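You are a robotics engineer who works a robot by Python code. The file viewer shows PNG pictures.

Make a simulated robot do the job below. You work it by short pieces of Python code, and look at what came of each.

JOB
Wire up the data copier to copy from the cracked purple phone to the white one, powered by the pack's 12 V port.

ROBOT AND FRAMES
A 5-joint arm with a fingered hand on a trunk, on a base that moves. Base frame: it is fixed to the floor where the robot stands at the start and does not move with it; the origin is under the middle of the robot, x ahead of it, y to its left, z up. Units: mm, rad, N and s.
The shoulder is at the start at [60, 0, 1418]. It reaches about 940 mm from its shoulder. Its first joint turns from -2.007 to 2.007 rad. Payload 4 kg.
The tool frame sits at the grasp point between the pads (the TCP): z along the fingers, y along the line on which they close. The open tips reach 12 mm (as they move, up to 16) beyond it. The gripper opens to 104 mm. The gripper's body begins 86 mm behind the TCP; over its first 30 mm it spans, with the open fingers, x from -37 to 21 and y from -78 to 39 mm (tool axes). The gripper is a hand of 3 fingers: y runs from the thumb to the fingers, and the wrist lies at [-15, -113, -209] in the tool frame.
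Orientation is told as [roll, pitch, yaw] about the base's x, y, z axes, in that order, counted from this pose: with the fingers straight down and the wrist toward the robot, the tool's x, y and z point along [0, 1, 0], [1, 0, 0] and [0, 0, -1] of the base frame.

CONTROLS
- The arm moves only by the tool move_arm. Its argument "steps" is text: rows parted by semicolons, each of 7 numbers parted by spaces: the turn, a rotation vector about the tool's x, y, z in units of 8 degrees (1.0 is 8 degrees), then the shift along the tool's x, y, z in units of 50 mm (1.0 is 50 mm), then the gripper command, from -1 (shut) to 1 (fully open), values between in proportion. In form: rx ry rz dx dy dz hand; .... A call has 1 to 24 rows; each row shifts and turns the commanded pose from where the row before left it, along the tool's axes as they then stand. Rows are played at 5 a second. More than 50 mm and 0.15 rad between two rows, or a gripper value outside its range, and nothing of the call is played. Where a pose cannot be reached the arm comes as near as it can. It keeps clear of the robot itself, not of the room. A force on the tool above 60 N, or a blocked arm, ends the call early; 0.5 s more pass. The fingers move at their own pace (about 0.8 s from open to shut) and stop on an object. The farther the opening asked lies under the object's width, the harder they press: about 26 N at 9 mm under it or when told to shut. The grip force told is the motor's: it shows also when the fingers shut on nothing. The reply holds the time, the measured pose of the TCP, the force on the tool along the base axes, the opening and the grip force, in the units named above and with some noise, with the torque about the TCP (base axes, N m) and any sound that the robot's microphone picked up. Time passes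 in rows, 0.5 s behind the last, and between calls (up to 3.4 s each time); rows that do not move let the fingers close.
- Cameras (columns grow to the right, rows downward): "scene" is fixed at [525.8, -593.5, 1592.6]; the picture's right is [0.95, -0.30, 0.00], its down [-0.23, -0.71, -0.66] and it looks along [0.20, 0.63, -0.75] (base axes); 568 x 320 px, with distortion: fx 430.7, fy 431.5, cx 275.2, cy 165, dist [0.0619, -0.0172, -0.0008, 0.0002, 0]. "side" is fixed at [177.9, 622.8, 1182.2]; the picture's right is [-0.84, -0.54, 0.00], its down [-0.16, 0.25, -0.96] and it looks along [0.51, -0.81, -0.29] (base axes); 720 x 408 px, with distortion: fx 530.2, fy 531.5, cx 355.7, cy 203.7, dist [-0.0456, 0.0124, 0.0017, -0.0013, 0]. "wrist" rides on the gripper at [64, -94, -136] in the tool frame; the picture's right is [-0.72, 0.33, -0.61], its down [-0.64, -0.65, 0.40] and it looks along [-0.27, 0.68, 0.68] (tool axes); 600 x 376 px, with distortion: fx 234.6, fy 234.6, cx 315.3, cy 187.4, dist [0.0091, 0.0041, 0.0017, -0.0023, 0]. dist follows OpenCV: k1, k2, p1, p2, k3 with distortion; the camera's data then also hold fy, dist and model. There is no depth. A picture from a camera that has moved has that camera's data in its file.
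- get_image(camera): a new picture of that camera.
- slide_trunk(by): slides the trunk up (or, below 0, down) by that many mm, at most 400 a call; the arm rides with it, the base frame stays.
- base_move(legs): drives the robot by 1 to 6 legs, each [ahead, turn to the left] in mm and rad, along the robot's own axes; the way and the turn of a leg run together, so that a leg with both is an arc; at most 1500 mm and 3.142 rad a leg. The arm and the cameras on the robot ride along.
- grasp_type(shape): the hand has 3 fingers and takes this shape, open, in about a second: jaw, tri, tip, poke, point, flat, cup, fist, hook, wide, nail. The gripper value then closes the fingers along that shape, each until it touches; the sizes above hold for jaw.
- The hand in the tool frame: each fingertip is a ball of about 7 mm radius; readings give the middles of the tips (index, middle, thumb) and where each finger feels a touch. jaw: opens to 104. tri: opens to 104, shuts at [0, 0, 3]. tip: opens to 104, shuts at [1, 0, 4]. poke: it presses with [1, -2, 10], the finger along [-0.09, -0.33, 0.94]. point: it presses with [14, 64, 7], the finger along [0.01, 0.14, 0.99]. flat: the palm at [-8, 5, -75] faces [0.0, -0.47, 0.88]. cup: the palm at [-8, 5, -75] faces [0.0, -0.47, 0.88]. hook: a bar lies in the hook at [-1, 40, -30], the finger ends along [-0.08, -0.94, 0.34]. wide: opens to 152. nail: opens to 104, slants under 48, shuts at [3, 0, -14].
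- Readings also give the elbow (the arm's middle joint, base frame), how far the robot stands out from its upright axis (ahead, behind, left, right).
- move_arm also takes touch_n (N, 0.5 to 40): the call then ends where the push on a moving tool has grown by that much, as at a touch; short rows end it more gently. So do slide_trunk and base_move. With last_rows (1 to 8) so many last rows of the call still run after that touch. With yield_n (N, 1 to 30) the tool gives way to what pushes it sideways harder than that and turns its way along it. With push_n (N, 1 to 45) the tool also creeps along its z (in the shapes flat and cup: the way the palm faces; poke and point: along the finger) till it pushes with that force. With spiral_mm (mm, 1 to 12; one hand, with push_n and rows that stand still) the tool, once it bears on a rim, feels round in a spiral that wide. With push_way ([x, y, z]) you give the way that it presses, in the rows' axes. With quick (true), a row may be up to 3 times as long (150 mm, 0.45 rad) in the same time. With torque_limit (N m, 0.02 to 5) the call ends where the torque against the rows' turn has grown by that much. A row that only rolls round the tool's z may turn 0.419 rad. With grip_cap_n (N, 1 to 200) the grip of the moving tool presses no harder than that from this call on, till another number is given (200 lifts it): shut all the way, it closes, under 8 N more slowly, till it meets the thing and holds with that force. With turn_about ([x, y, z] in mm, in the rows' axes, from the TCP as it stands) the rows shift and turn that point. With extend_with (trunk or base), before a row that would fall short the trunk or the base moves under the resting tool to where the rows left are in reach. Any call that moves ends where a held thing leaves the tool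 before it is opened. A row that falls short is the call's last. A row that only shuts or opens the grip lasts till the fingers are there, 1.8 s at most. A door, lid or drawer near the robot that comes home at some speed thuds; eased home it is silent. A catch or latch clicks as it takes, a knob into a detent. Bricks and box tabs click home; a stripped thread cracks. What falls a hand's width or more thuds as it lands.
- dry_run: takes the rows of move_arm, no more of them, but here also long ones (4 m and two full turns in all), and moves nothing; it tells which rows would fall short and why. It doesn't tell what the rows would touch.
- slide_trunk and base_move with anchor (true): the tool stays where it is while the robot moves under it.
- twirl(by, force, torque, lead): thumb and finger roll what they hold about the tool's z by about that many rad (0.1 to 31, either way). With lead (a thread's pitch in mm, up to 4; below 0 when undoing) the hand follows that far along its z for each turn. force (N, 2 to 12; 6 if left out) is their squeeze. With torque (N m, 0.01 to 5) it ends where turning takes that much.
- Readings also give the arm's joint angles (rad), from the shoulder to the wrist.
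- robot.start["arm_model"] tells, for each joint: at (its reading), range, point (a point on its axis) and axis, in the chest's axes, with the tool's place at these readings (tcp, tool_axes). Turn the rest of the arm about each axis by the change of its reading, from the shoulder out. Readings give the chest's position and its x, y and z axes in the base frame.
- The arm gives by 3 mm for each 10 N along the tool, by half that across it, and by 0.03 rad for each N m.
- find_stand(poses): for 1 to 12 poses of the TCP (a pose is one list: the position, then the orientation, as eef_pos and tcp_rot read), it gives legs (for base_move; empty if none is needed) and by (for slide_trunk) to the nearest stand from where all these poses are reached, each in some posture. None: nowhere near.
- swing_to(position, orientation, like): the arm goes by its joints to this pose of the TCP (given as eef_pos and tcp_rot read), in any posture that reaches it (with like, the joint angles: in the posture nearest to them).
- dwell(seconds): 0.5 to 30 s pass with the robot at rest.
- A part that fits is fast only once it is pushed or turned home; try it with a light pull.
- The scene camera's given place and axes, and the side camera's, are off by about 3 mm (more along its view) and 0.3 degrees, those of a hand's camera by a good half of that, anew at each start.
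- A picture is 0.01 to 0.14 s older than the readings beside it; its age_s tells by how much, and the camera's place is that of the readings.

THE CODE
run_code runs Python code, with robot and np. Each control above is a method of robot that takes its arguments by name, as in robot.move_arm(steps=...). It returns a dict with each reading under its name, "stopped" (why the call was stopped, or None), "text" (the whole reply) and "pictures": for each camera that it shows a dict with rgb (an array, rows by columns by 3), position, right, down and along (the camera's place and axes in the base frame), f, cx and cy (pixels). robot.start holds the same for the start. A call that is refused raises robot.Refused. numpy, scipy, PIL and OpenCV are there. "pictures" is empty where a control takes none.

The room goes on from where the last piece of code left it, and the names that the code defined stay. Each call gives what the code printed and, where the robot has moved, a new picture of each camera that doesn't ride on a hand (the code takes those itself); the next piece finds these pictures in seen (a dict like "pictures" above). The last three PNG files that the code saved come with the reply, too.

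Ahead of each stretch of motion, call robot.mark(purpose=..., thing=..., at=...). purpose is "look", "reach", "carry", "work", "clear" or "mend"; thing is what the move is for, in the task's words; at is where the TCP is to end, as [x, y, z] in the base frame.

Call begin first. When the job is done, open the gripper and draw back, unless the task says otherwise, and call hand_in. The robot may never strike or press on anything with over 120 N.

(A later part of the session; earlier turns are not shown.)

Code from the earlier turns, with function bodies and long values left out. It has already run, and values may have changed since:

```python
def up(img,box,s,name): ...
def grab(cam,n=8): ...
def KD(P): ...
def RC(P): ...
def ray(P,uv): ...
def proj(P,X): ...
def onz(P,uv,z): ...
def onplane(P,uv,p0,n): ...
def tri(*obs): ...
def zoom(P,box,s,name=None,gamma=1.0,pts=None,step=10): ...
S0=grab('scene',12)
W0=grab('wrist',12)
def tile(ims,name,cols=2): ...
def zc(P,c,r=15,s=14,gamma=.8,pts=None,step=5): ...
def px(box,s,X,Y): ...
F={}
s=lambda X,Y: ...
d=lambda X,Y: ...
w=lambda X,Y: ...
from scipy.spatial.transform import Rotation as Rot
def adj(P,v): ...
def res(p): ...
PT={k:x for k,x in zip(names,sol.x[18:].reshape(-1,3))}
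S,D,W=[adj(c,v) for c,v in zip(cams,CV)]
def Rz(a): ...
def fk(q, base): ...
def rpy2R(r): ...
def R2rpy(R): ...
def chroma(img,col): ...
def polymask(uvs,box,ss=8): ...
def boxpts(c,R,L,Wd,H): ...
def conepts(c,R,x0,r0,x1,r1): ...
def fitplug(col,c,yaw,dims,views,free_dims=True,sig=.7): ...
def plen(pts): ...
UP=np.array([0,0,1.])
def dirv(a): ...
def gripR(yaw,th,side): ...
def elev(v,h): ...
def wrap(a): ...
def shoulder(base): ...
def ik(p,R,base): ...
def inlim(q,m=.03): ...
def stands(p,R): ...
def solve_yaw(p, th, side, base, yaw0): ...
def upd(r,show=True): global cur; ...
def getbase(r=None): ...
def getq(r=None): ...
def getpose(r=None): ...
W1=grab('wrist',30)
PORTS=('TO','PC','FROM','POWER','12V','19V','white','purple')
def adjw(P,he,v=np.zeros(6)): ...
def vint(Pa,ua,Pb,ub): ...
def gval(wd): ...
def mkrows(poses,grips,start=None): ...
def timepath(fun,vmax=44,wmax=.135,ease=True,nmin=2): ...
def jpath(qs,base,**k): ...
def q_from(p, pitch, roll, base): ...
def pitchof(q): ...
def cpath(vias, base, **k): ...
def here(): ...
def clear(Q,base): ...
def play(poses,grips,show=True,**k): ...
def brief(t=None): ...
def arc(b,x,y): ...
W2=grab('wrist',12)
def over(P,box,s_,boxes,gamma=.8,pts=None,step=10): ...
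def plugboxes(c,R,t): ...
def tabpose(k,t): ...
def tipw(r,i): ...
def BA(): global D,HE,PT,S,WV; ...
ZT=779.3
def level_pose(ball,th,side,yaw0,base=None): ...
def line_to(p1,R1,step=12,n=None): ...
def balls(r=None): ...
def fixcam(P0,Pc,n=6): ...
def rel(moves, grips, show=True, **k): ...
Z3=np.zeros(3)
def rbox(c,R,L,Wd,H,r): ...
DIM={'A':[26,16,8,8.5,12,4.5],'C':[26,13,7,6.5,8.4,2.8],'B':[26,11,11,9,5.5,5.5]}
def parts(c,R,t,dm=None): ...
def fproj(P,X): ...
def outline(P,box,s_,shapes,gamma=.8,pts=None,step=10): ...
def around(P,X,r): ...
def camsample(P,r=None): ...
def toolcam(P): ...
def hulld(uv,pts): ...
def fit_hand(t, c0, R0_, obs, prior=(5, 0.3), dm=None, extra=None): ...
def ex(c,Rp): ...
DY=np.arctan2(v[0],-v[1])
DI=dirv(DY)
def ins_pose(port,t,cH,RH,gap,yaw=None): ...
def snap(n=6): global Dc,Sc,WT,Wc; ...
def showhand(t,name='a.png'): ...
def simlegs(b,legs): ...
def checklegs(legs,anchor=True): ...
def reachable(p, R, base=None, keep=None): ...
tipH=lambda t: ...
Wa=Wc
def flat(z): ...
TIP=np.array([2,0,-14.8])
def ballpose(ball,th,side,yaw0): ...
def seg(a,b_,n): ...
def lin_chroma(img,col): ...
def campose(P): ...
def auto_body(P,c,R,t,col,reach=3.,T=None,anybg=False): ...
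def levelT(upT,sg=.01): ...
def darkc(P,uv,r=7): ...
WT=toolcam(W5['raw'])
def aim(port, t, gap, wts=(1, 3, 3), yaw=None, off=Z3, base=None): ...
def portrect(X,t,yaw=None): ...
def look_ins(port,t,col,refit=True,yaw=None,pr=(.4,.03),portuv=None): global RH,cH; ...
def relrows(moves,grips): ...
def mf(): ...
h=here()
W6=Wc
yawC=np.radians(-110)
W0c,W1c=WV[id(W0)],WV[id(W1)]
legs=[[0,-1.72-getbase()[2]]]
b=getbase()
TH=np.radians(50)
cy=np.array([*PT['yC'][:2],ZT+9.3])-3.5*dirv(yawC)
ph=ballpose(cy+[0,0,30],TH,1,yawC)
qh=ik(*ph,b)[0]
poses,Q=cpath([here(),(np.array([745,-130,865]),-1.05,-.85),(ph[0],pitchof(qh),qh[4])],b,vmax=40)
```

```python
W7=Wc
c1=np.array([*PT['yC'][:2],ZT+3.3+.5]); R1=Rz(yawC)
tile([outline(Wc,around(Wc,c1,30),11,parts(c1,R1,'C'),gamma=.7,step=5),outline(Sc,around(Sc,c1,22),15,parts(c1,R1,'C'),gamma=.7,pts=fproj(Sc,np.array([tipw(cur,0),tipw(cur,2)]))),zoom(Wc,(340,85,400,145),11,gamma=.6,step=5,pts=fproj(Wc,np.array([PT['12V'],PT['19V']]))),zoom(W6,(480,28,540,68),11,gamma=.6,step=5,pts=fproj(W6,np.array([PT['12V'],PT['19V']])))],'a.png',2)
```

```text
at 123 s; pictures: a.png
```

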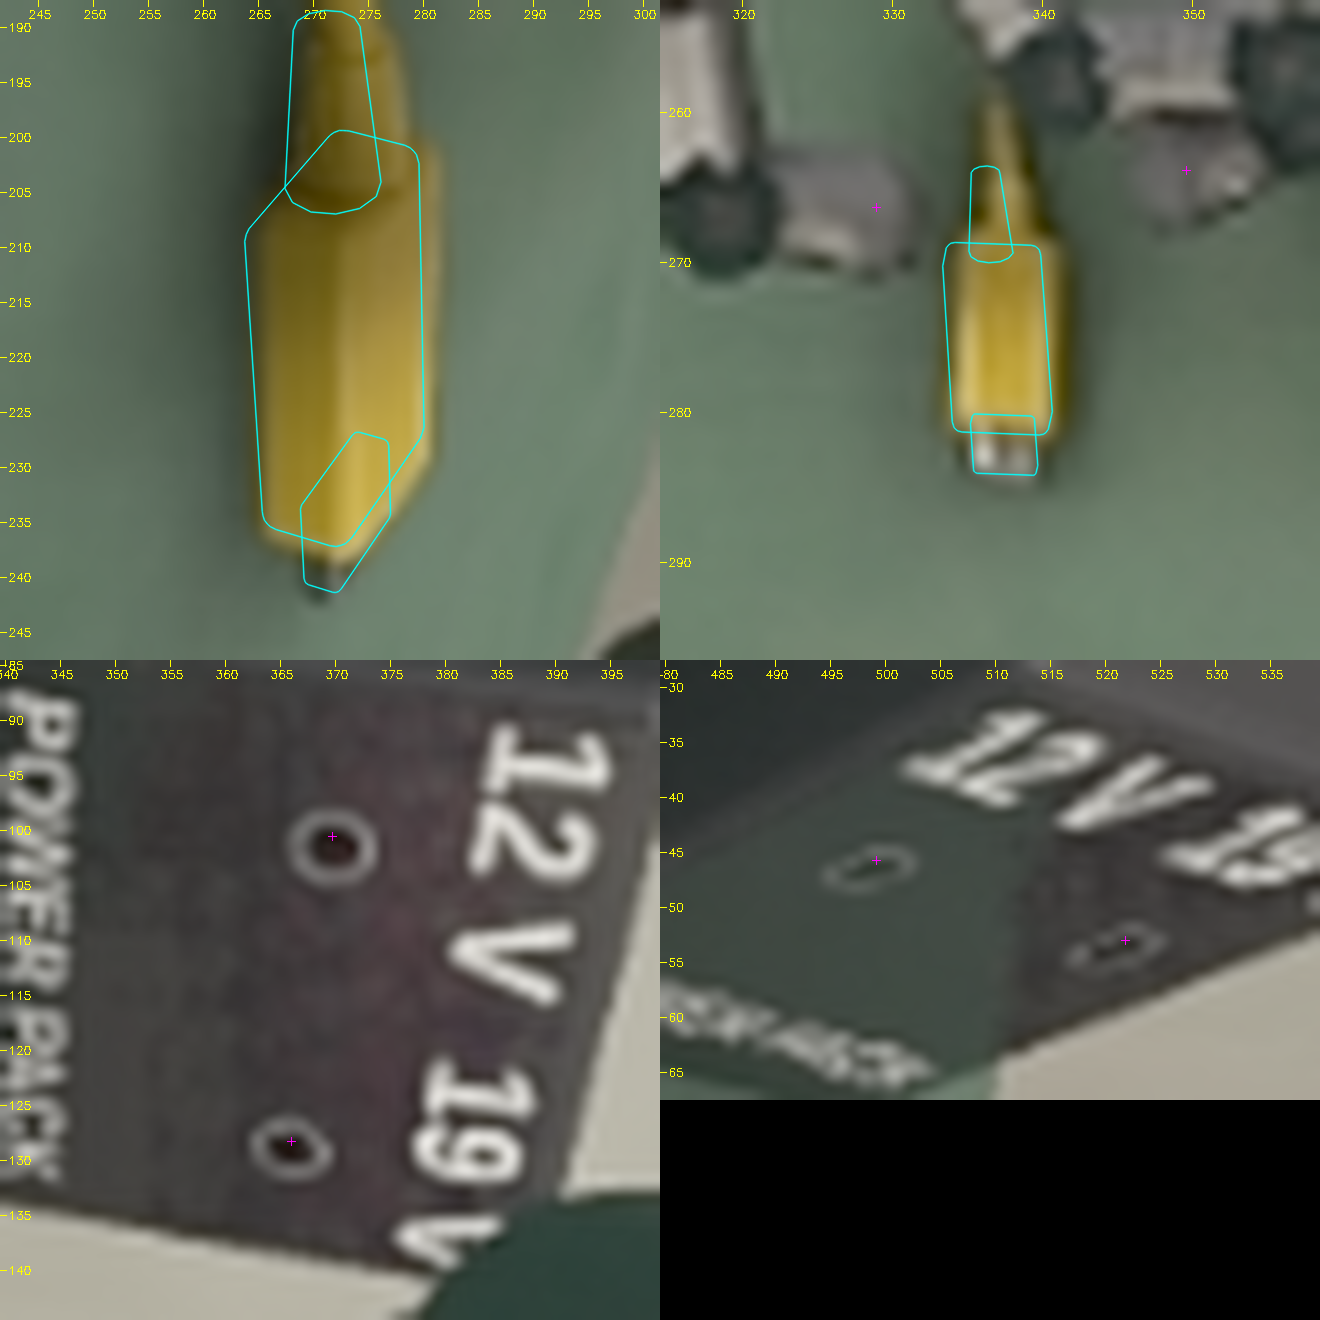

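```python
F['12V']+=[(W7['raw'],(369.8,101.6)),(W6['raw'],(498.4,46.6))]; F['19V']+=[(W7['raw'],(366,128.9)),(W6['raw'],(520.8,53.7))]
F['yC'].append((W7['raw'],(274.9,219.6)))
for k,uv in {'PC':w(890,10),'FROM':w(979,40),'POWER':w(1060,67)}.items(): F[k].append((W6['raw'],darkc(W6,uv,5) if k!='PC' else uv))
F['PC'].pop(); F['b2'].append((W6['raw'],w(414,592)))
BA()
for k in PORTS+('yC','yA','rC','b2','copBR','packBL'): print(k,PT[k],[(proj(WV[id(P)],PT[k])[0]-uv).round(1).tolist() for P,uv in F[k]])
def bestpose():
    pc,Rc=campose(Wc); pe,Re=getpose(); pf,Rf,_=fk(getq(),getbase()); print('eef',pe,'cam',pc,'fk',pf); return (pc+pe)/2,Re
snap(8); ZT=780.3
c1=np.array([*PT['yC'][:2],ZT+3.3]); R1=Rz(yawC)
pts=auto_body(Wc,c1,R1,'C','y'); pts2=auto_body(Sc,c1,R1,'C','y',reach=2)
c1,R1=fit_hand('C',c1,R1,[(Wc,None,0,pts,.7),(Sc,None,0,pts2,.7)],prior=(2,.1),extra=lambda c,Rp:[Rp[2,0]/.01,Rp[2,1]/.01]); print(len(pts),len(pts2),c1,np.degrees(np.arctan2(R1[1,0],R1[0,0])))
p,R=bestpose(); mid=p+R@np.array(cur['fingertips'])[[0,2]].mean(0); print(R1.T@(mid-c1))
```

```text
cost 33.434940649395855 HE [ 0.7  -1.04  1.74] [ 0.   -0.12  0.2 ] S [ 2.22 -0.18  0.3 ] [ 0.2  -0.07 -0.18] D [ 2.02 -2.87 -0.88] [ 0.25  0.19 -0.3 ]
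[([-0.2, -0.3, 0.1], [0.02, -0.05, -0.02]), ([-0.4, 0.1, -0.3], [-0.0, 0.02, -0.01]), ([0.5, -0.1, -0.5], [0.04, -0.0, 0.04]), ([0.3, -0.2, 0.3], [-0.0, -0.04, -0.03]), ([0.2, 0.1, 0.1], [-0.01, 0.02, 0.02]), ([-0.4, 0.3, 0.1], [-0.01, 0.01, 0.0])]
known [[0.4, 0.3], [1.3, -0.2], [0.1, -0.4], [0.5, 0.6]]
TO [914.92  -1.47 824.8 ] [[-0.0, -0.0], [0.1, 0.0], [-0.0, -0.1], [-0.0, 0.0], [0.0, -0.1]]
PC [920.04 -47.14 824.82] [[0.1, 0.0], [0.2, 0.0], [0.0, -0.1], [-0.1, 0.0], [-0.1, 0.1]]
FROM [925.24 -92.74 824.8 ] [[-0.1, 0.0], [0.1, 0.1], [-0.0, 0.0], [-0.0, 0.0], [-0.0, -0.0], [0.0, -0.0]]
POWER [ 930.26 -138.36  824.8 ] [[-0.1, 0.1], [0.0, 0.0], [0.0, -0.0], [-0.0, 0.0], [0.0, 0.1], [0.0, -0.1]]
12V [ 940.49 -228.61  824.39] [[0.1, 0.1], [0.1, 0.0], [0.0, -0.3], [0.2, -0.1], [-0.1, -0.1], [-0.1, 0.0]]
19V [ 945.17 -268.48  824.39] [[0.1, -0.1], [-0.0, -0.0], [-0.1, 0.1], [0.0, 0.0], [0.0, 0.1]]
white [903.74  98.86 824.96] [[-0.0, 0.1], [-0.1, -0.0], [-0.0, -0.1], [0.0, -0.0]]
purple [893.62 197.04 824.96] [[-0.0, 0.0], [0.0, -0.0]]
yC [ 777.3  -231.77  786.23] [[-0.3, 0.2], [-0.6, 0.4], [-0.2, 0.2], [0.3, 0.1]]
yA [ 695.06 -192.09  788.6 ] [[-0.3, 0.4], [-0.5, 0.5], [0.2, -0.1]]
rC [ 628.7  -131.98  786.37] [[0.3, -0.1], [-0.3, -0.1], [-0.2, 0.4], [-0.1, -0.0]]
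b2 [639.83  97.9  791.34] [[-0.2, -0.1], [-0.1, 0.0], [0.2, -0.0], [-0.0, -0.0]]
copBR [ 936.12 -163.2   780.88] [[-0.2, 0.6], [0.0, -0.3], [-0.2, -0.3], [-0.4, -0.1]]
packBL [ 940.06 -209.65  781.76] [[0.0, -0.1], [-0.0, -0.2], [-0.1, 0.3]]
fit [ 0.44 -1.52  0.23] [ 0.97 -0.81 -5.72] sd [0.21 0.44 0.19] [0.52 0.49 1.34] rms 0.89
52 18 [ 777.74 -233.29  783.83] -115.72327360334944
eef [ 778.2 -242.2  810.4] cam [ 775.71 -241.38  809.54] fk [ 776.4  -241.7   809.46]
[-3.45 -0.49 33.87]
at 123 s; pictures: none, as the robot has not moved
```

```python
rel([-10*UP,-8*UP,-4*UP],gval(27),show=False)
rel([Z3]*5,gval(27),push_n=3,push_way=-UP,grip_cap_n=5)
print(balls())
rel([Z3]*4,-1,push_n=3,push_way=-UP,grip_cap_n=5)
snap(10); WTa=WT; tipsa=np.array(cur['fingertips']); print(balls())
tile([zoom(WT,(270,185,350,275),7,gamma=.6,pts=fproj(WT,tipsa[[0,2]])),zoom(Sc,around(Sc,c1,22),14,gamma=.6)],'a.png',2)
```

```text
t 125.7 stop: None pos [778.8, -242.6, 782.0] F [-0.5, -0.2, 0.2] T [0.01, 0.02, -0.03] open 27.7 grip 0.0 tips [[2.4, 20.8, -13.8], [-9.2, -3.9, -46.9], [2.1, -21.4, -15.3]] q [-0.79  1.54  0.54  0.04 -1.1 ] chest [299.2, 521.0, 1090.9]
   mean force : [-0.01, -0.16, -0.12]
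   joints allow a turn about the tool's z of : [0.0, 0.0]
[ 780.32 -230.12  789.67]
t 128.3 stop: None pos [777.4, -240.9, 782.0] F [-0.8, 1.4, 3.5] T [0.08, -0.01, -0.02] open 7.3 grip 5.3 tips [[4.7, 6.8, -12.9], [-8.0, -3.4, -56.1], [3.1, -18.1, -14.3]] q [-0.79  1.53  0.55  0.03 -1.1 ] chest [298.5, 522.8, 1092.2]
   mean force : [-0.63, 1.07, 3.37]
   touch : [[5.5, 2.0, -10.8], None, [0.9, -11.7, -8.4]]
   joints allow a turn about the tool's z of : [0.0, 0.0]
[ 773.68 -227.3   787.77]
at 128 s; pictures: scene, side, a.png
```

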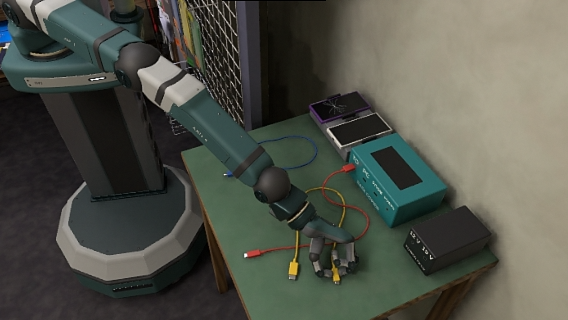

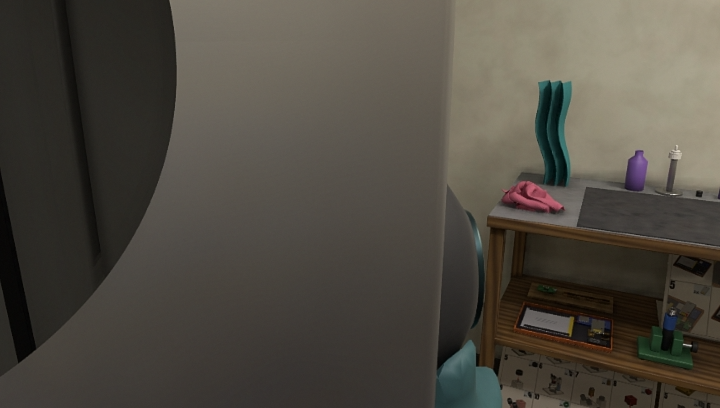

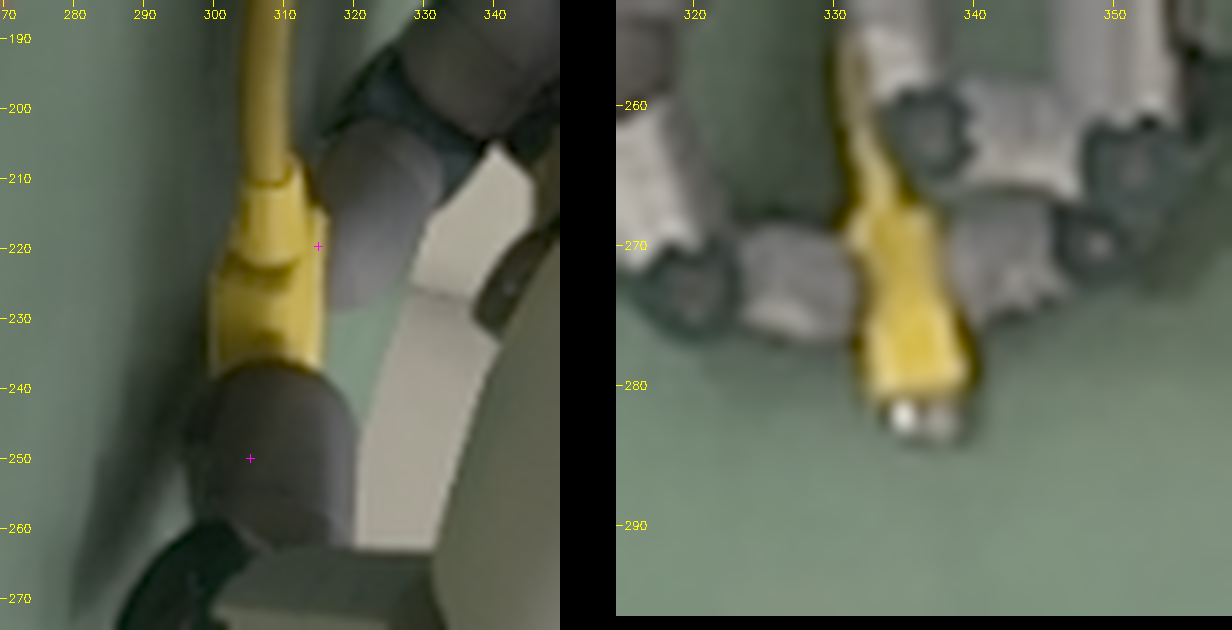

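```python
robot.mark(purpose='carry',thing='yellow cable, C plug',at=[880,195,822])
rel([4*UP,8*UP,8*UP],-1,show=False)
rel([8*UP,8*UP,6*UP,Z3],-1,grip_cap_n=12)
snap(10); tips=np.array(cur['fingertips']); p,R=bestpose()
tile([zoom(WT,(270,185,350,275),7,gamma=.6,pts=fproj(WT,tips[[0,2]])),zoom(Sc,around(Sc,balls(),22),14,gamma=.6,step=5)],'a.png',2)
```

```text
t 130.8 stop: None pos [777.7, -241.4, 820.7] F [-0.6, -0.1, -0.1] T [0.04, 0.01, -0.01] open 4.2 grip 11.7 tips [[3.8, 7.8, -11.6], [-7.5, -3.5, -57.3], [2.5, -14.7, -14.3]] q [-0.79  1.41  0.68  0.02 -1.1 ] chest [298.8, 522.3, 1092.1]
   touch : [[2.4, 2.9, -9.2], None, [1.0, -9.6, -8.2]]
   joints allow a turn about the tool's z of : [0.0, 0.0]
eef [ 777.7 -241.4  820.7] cam [ 777.24 -242.36  821.15] fk [ 776.3  -240.81  821.9 ]
at 131 s; pictures: scene, side, a.png
```

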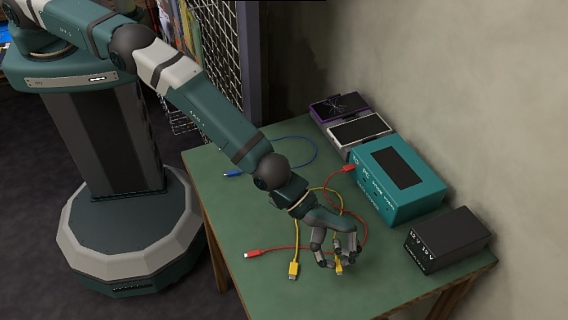

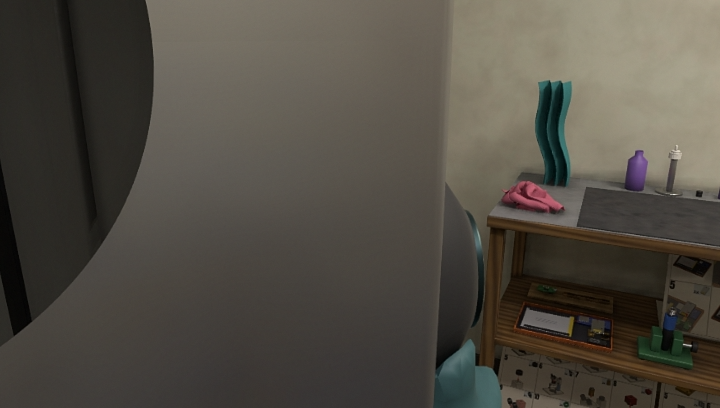

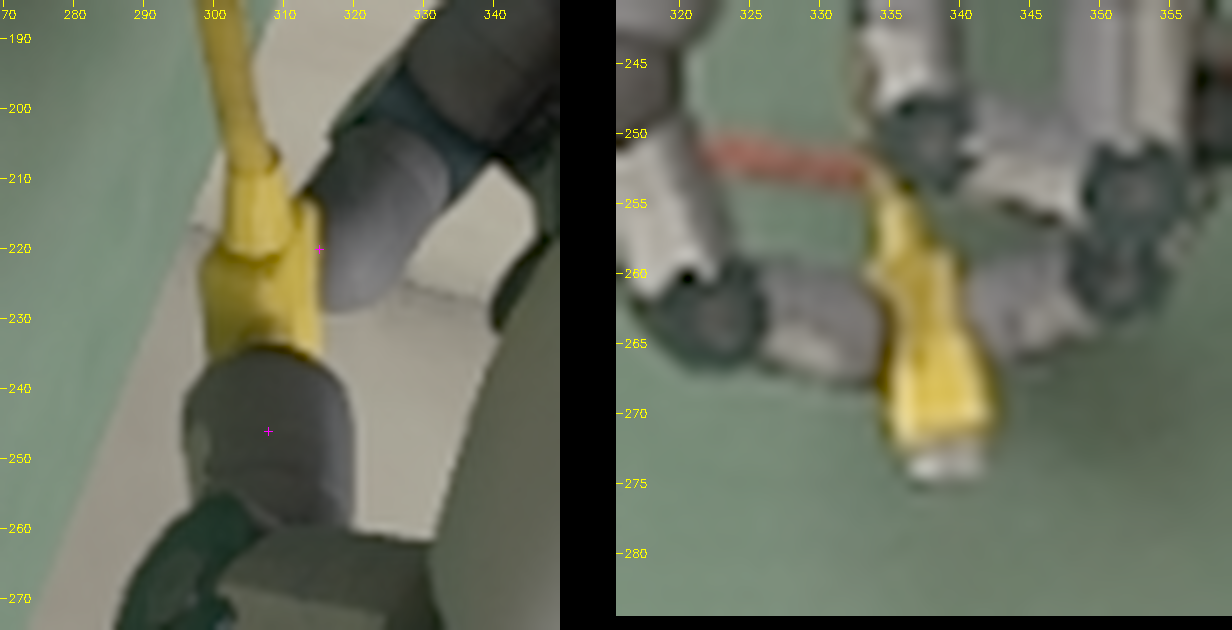

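```python
def parts(c,R,t,dm=None):
    L,Wd,H,l,w_,h=dm if dm is not None else DIM[t]
    body=rbox(c,R,L,Wd,H,1.0)
    met=conepts(c,R,L/2,w_/2,L/2+l,w_/2) if t=='B' else rbox(c+R@[L/2+l/2-.5,0,0],R,l+1,w_,h,.5)
    return body,met,conepts(c,R,-L/2,3.1,-L/2-10,2.5)
W7c=WV[id(W7['raw'])]
cc=np.array([777.5,-232.5,783.6]); Rc_=Rz(np.radians(-113))
pts=auto_body(W7c,cc,Rc_,'C','y'); cc,Rc_=fit_hand('C',cc,Rc_,[(W7c,None,0,pts,.7)],prior=(1,.1),extra=lambda c,Rp:[Rp[2,0]/.01,Rp[2,1]/.01])
Rn=gripR(0,TH,1).T; cH=tips[[0,2]].mean(0)+Rn@[4,0,-2.5]; RH=Rn.copy()
WTb,Sb,poseb=WT,Sc,(p,R)
tile([outline(W7c,(252,180,292,245),14,parts(cc,Rc_,'C'),gamma=.7,step=5),outline(WT,(288,190,328,250),16,parts(cH,RH,'C'),gamma=.7,step=2),outline(Sc,(328,248,348,280),28,parts(p+R@cH,R@RH,'C'),gamma=.9,step=2)],'a.png',3)
```

```text
fit [-0.4   1.1   1.08] [ 0.73 -0.63 -2.58] sd [0.37 0.77 0.33] [0.52 0.49 1.43] rms 0.56
at 131 s; pictures: a.png
```

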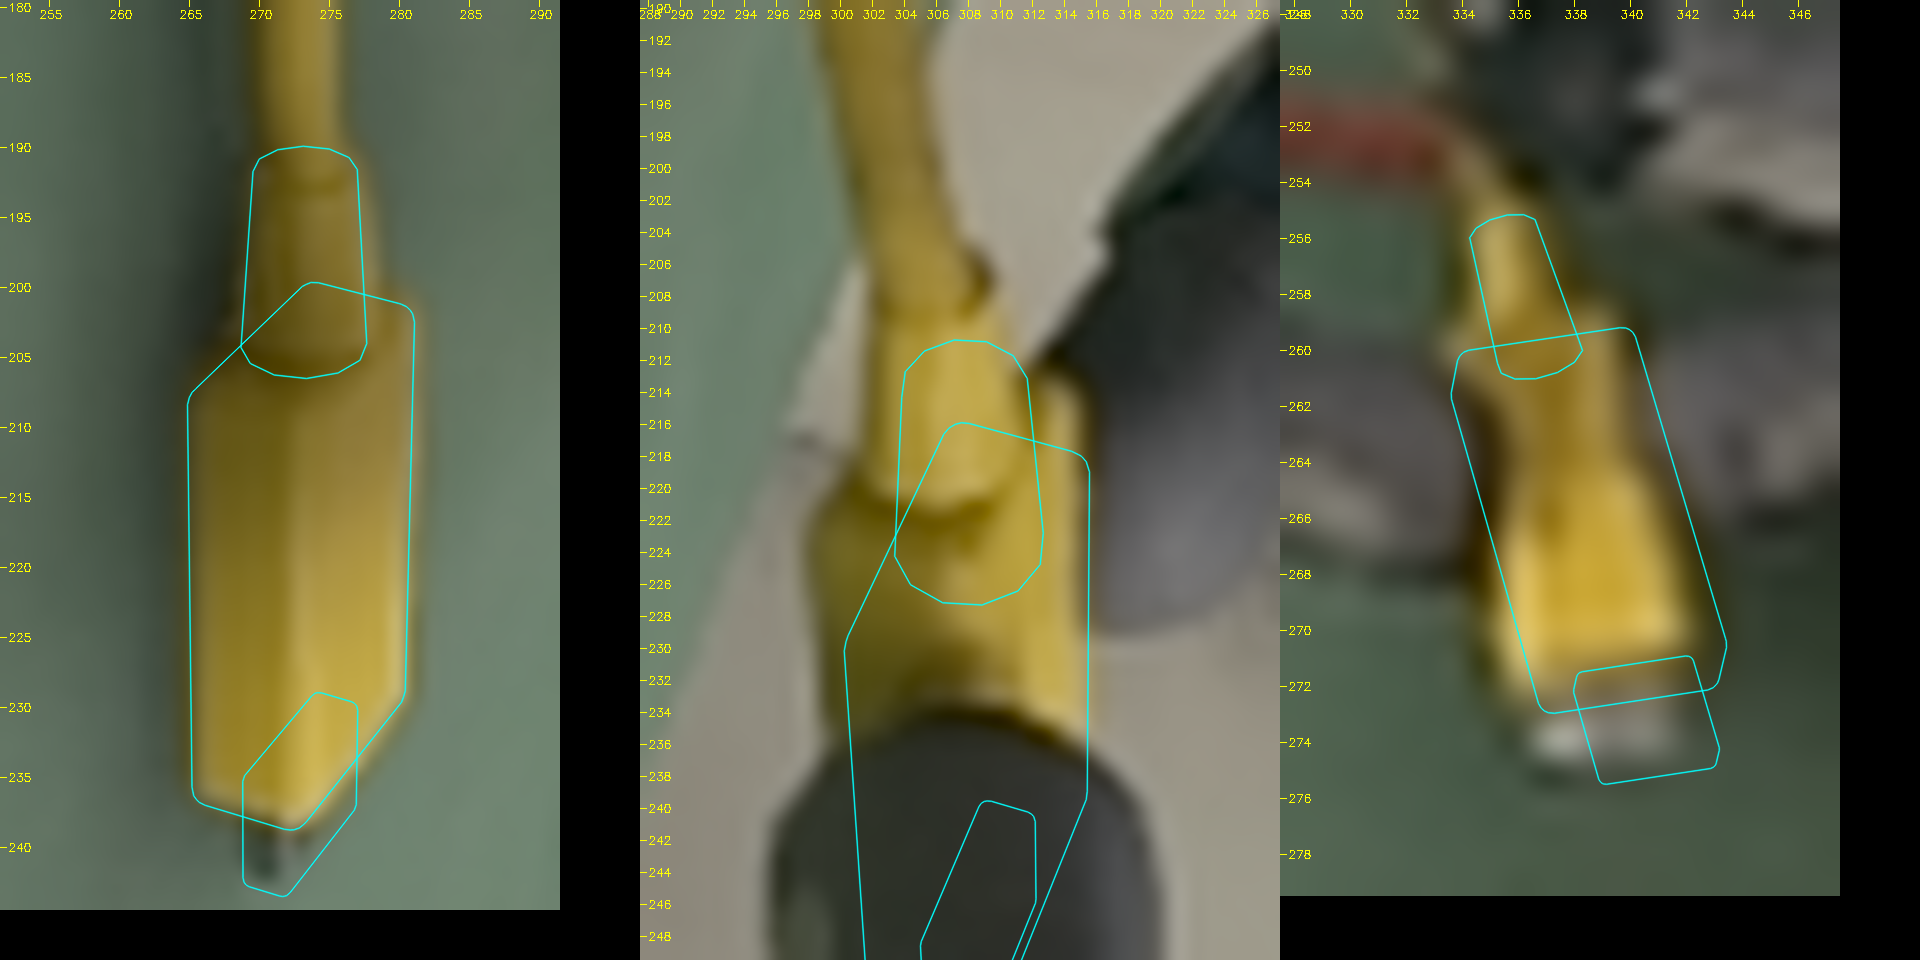

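```python
def shifted(P,du): Q=dict(P); Q['cx']=P['cx']+du[0]; Q['cy']=P['cy']+du[1]; return Q
print(fproj(Sb,poseb[0]+tips[[0,2]]@poseb[1].T))
def fit_free(t,c0,R0_,wobs,sobs,Sx,pose,prior=(3,.15),sig_off=.7,extra=None):
    du=np.zeros(2); c,R=c0,R0_
    def f(x):
        c=c0+x[:3]; R=R0_@Rot.from_rotvec(x[3:6]).as_matrix(); r=list(x[:3]/prior[0])+list(x[3:6]/prior[1])+list(x[6:]/sig_off); pa=parts(c,R,t)
        for P,T,obs in((WT,None,wobs),(shifted(Sx,x[6:]),pose,sobs)):
            tf=(lambda X:X) if T is None else (lambda X:X@T[1].T+T[0])
            for kind,pts,sg in obs:
                if np.isscalar(kind): r+=list(hulld(fproj(P,tf(pa[kind])),pts)/sg)
                else: r+=list((fproj(P,tf((c+R@np.array(kind))[None]))[0]-pts)/sg)
        if extra: r+=extra(c,R)
        return np.array(r)
    x=np.zeros(8); stp=np.array([.1,.1,.1,.005,.005,.005,.05,.05])
    for it in range(30):
        r=f(x); J=np.array([(f(x+e)-f(x-e))/2 for e in np.diag(stp)]).T; x=x+.6*stp*np.linalg.solve(J.T@J,-J.T@r)
    sd=np.sqrt(np.diag(np.linalg.inv(J.T@J)))*stp
    print('fit',x[:3],np.degrees(x[3:6]),'off',x[6:],'sd',sd[:3],np.degrees(sd[3:6]),'rms',np.sqrt((f(x)**2).mean()).round(2))
    return c0+x[:3],R0_@Rot.from_rotvec(x[3:6]).as_matrix(),x[6:]
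wobs=[(0,[(297.8,224),(298.3,229),(298.7,234),(299.5,220.3),(315.3,216),(315.4,222),(315.4,228),(315.4,233),(313.5,212.3)],.4),
      (2,[(301.7,210),(301.4,214),(301.3,218),(310.3,210),(311,214),(308.5,205),(305.7,221.7)],.4)]
sobs=[([19.3,0,0],(339.0,274.9),.3),([12.8,0,3.3],(338.6,271.0),.3),([-22,0,0],(335,254.8),.5),(0,[(334.6,268),(335,271),(341.7,267),(342.4,270),(333.4,260.3),(339.8,259)],.5)]
def pinch(c,Rp):
    a=Rp.T@(tips[0]-c); b_=Rp.T@(tips[2]-c); return [(a[1]+b_[1])/1.5,(a[2]-b_[2])/2.]
cH,RH,du=fit_free('C',cH,RH,wobs,sobs,Sb,poseb,extra=pinch)
print(cH,np.degrees(Rot.from_matrix(Rn.T@RH).as_euler('ZYX')),[RH.T@(t-cH) for t in tips[[0,2]]],tipH('C'))
p,R=poseb
tile([outline(WT,(288,190,328,250),16,parts(cH,RH,'C'),gamma=.7,step=2),outline(shifted(Sb,du),(328,248,348,280),28,parts(p+R@cH,R@RH,'C'),gamma=.9,step=2)],'a.png',2)
for bb in [(270,-290,-1.0,1090)]: print(aim('purple','C',0,base=bb))
```

```text
[[343.61 263.36]
 [332.49 263.78]]
fit [ 3.15  0.43 -2.25] [ 7.02 -2.67 -3.77] off [-0.65  1.21] sd [0.36 0.52 0.68] [1.58 0.83 1.13] rms 1.0
[  5.65  -3.02 -10.53] [-3.93 -2.44  7.11] [array([-0.28, 11.  ,  0.76]), array([  0.14, -11.03,   6.24])] [-7.35 -4.34  3.68]
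(array([885.84, 200.37, 821.13]), array([[-0.63, -0.07,  0.77],
       [-0.15,  0.99, -0.03],
       [-0.76, -0.13, -0.63]]), array([-0.39, -3.12, -5.91]))
at 131 s; pictures: a.png
```

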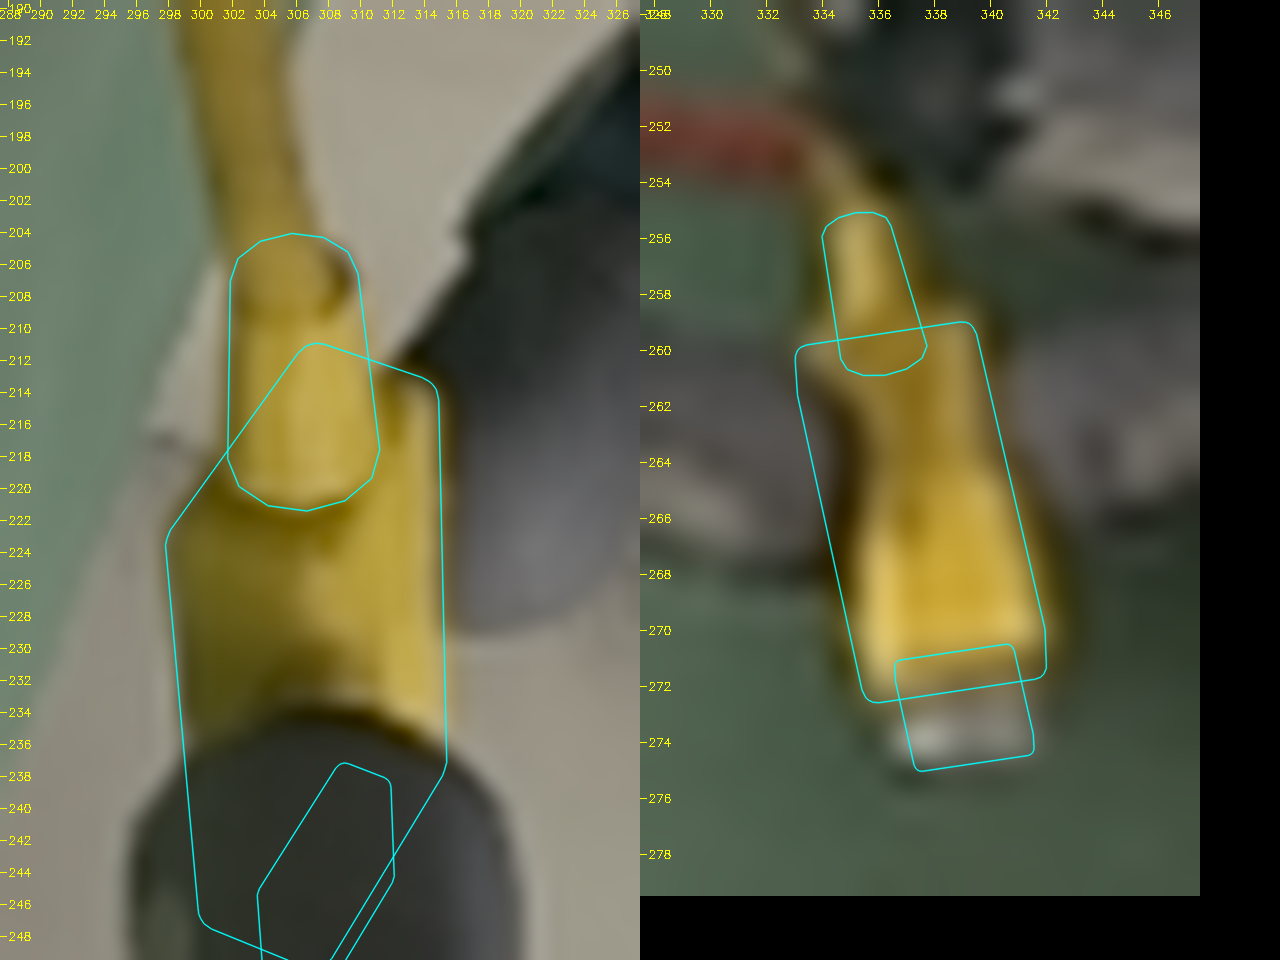

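```python
b=getbase(); h=here()
poses,Q=cpath([h,(np.array([755,-150,865]),-1.0,-1.0),(np.array([715,-55,895]),-np.pi/2,-0.9)],b,vmax=30,wmax=.11)
print(len(poses),clear(Q,b),fk(Q[-1],b)[2][3],Q[-1])
play(poses,-1)
snap(8); showhand('C')
b=getbase(); a1=arc(b,208,175); e1_=simlegs(b,[a1])[-1]; a2=arc(e1_,262,-280); legs=[a1,a2]; print(legs); checklegs(legs)
tr=np.array(simlegs(b,legs)); print(tr[::4].round(2))
```

```text
q_from short 0.4719979461656419
q_from short 2.557103743635691
q_from short 4.639825744813979
q_from short 6.713680125314921
11 (147, 'lim', array([1.09, 1.3 , 0.18, 0.49, 1.92])) [ 746.76  -63.3  1130.01] [-0.87  1.41  0.21  1.52 -0.9 ]
t 133.5 stop: None pos [708.9, -52.3, 896.6] F [0.0, 0.0, 0.1] T [0.03, 0.0, 0.02] open 4.2 grip 12.4 tips [[3.8, 7.8, -11.6], [-7.5, -3.5, -57.3], [2.5, -14.7, -14.3]] q [-0.86  1.36  0.31  1.48 -0.91] chest [298.8, 522.4, 1092.1]
   touch : [[1.0, 2.6, -9.3], None, [-0.1, -10.2, -7.7]]
   joints allow a turn about the tool's z of : [0.0, 0.0]
   err [-1.85 -2.48  1.96] [-0.14  0.01  0.32]
[[np.float64(359.7217755556344), np.float64(-0.20855791253154887)], [np.float64(476.1211307247953), np.float64(0.9561201277545237)]]
end [ 262.01 -280.04   -0.97 1092.1 ] shoulder [ 295.69 -329.69 1092.2 ] leg dist 311.0
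q range [-1.61  0.64  0.56  0.84 -0.89] [-0.89  1.22  1.66  1.35  0.48] post 154
[[ 296.    504.63   -1.73 1092.1 ]
 [ 282.93  433.89   -1.77 1092.1 ]
 [ 266.92  363.75   -1.82 1092.1 ]
 [ 248.01  294.35   -1.86 1092.1 ]
 [ 226.21  225.79   -1.9  1092.1 ]
 [ 200.15  152.52   -1.88 1092.1 ]
 [ 179.72   59.66   -1.69 1092.1 ]
 [ 177.32  -35.4    -1.5  1092.1 ]
 [ 193.02 -129.18   -1.31 1092.1 ]
 [ 226.27 -218.27   -1.12 1092.1 ]]
at 134 s; pictures: scene, side, a.png
```

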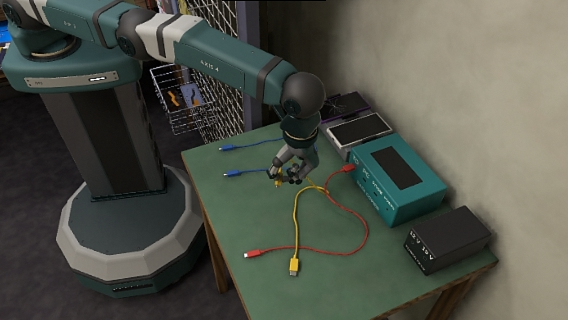

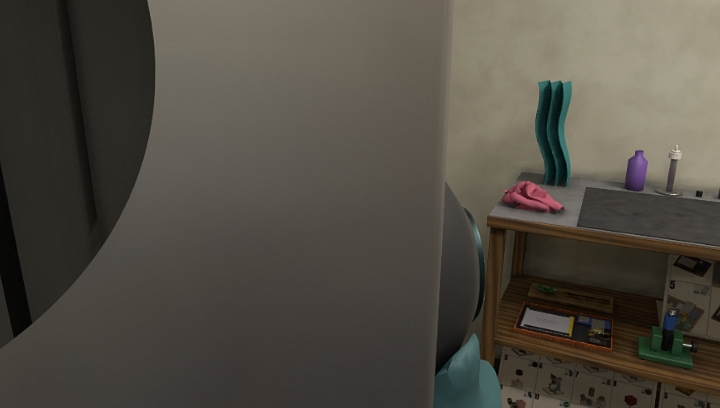

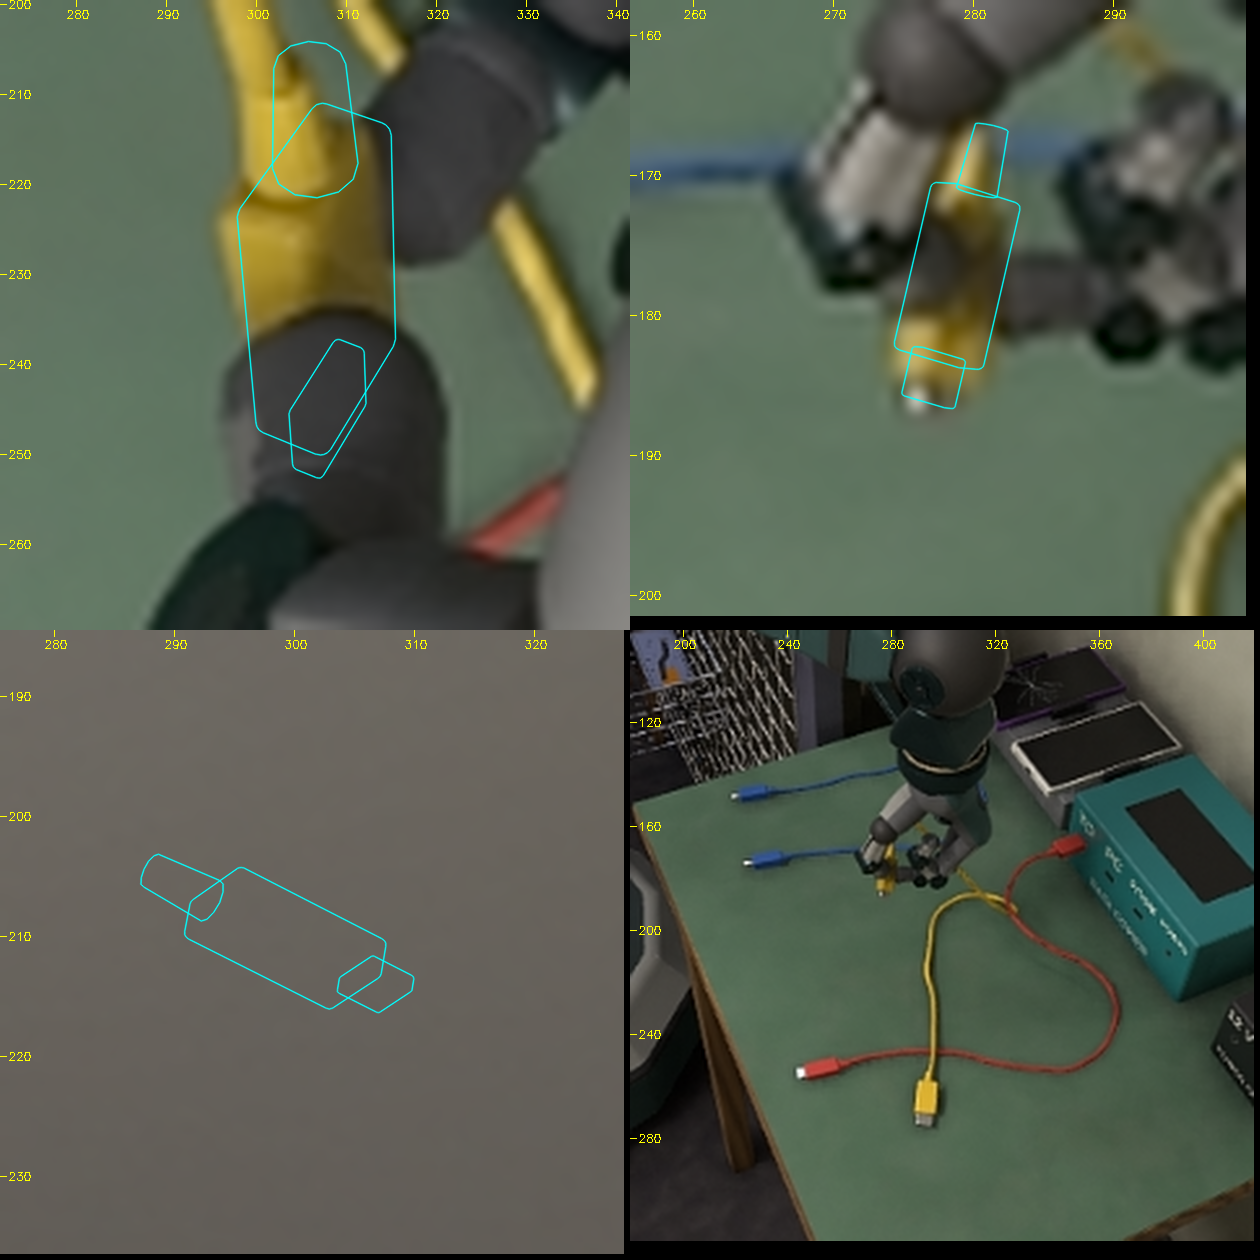

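```python
a1=arc(b,190,175); e1_=simlegs(b,[a1])[-1]; a2=arc(e1_,260,-278); legs=[[float(x) for x in a1],[float(x) for x in a2]]; print(legs); checklegs(legs)
upd(robot.base_move(legs=legs,anchor=True),False); brief(); b=getbase(); print(b,shoulder(b))
snap(10); showhand('C'); zoom(Wc,(0,0,600,376),2.4,'c.png',.7,step=40);
```

```text
[[365.4468272873387, -0.3042709626585385], [487.9786673863054, 1.2179184442302784]]
end [ 260.01 -278.07   -0.81 1092.1 ] shoulder [ 301.44 -321.47 1092.2 ] leg dist 317.0
q range [-1.72  0.62  0.56  0.82 -0.89] [-0.9   1.23  1.7   1.35  0.47] post 154
t 140.7 stop: stopped in leg 1: the robot was blocked (the scanner: something stands in the base's way); the commanded pose is now the measured one pos [708.5, -52.5, 896.1] F [0.5, -0.9, 0.4] T [-0.01, -0.01, 0.03] open 4.1 grip 11.8 tips [[3.8, 7.8, -11.6], [-7.5, -3.5, -57.3], [1.6, -14.2, -14.1]] q [-1.25  0.91  1.18  1.06 -0.67] chest [260.9, 353.0, 1091.3]
   touch : [[1.0, 4.7, -7.8], None, [-1.3, -8.5, -8.0]]
   stops so far : 1
   stopped in leg 1 : the robot was blocked (the scanner: something stands in the base's way); the commanded pose is now the measured one
(260.9, 353.0, np.float64(-1.8680673990770975), 1091.3) [ 243.33  295.63 1091.4 ]
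at 141 s; pictures: scene, side, a.png, c.png
```

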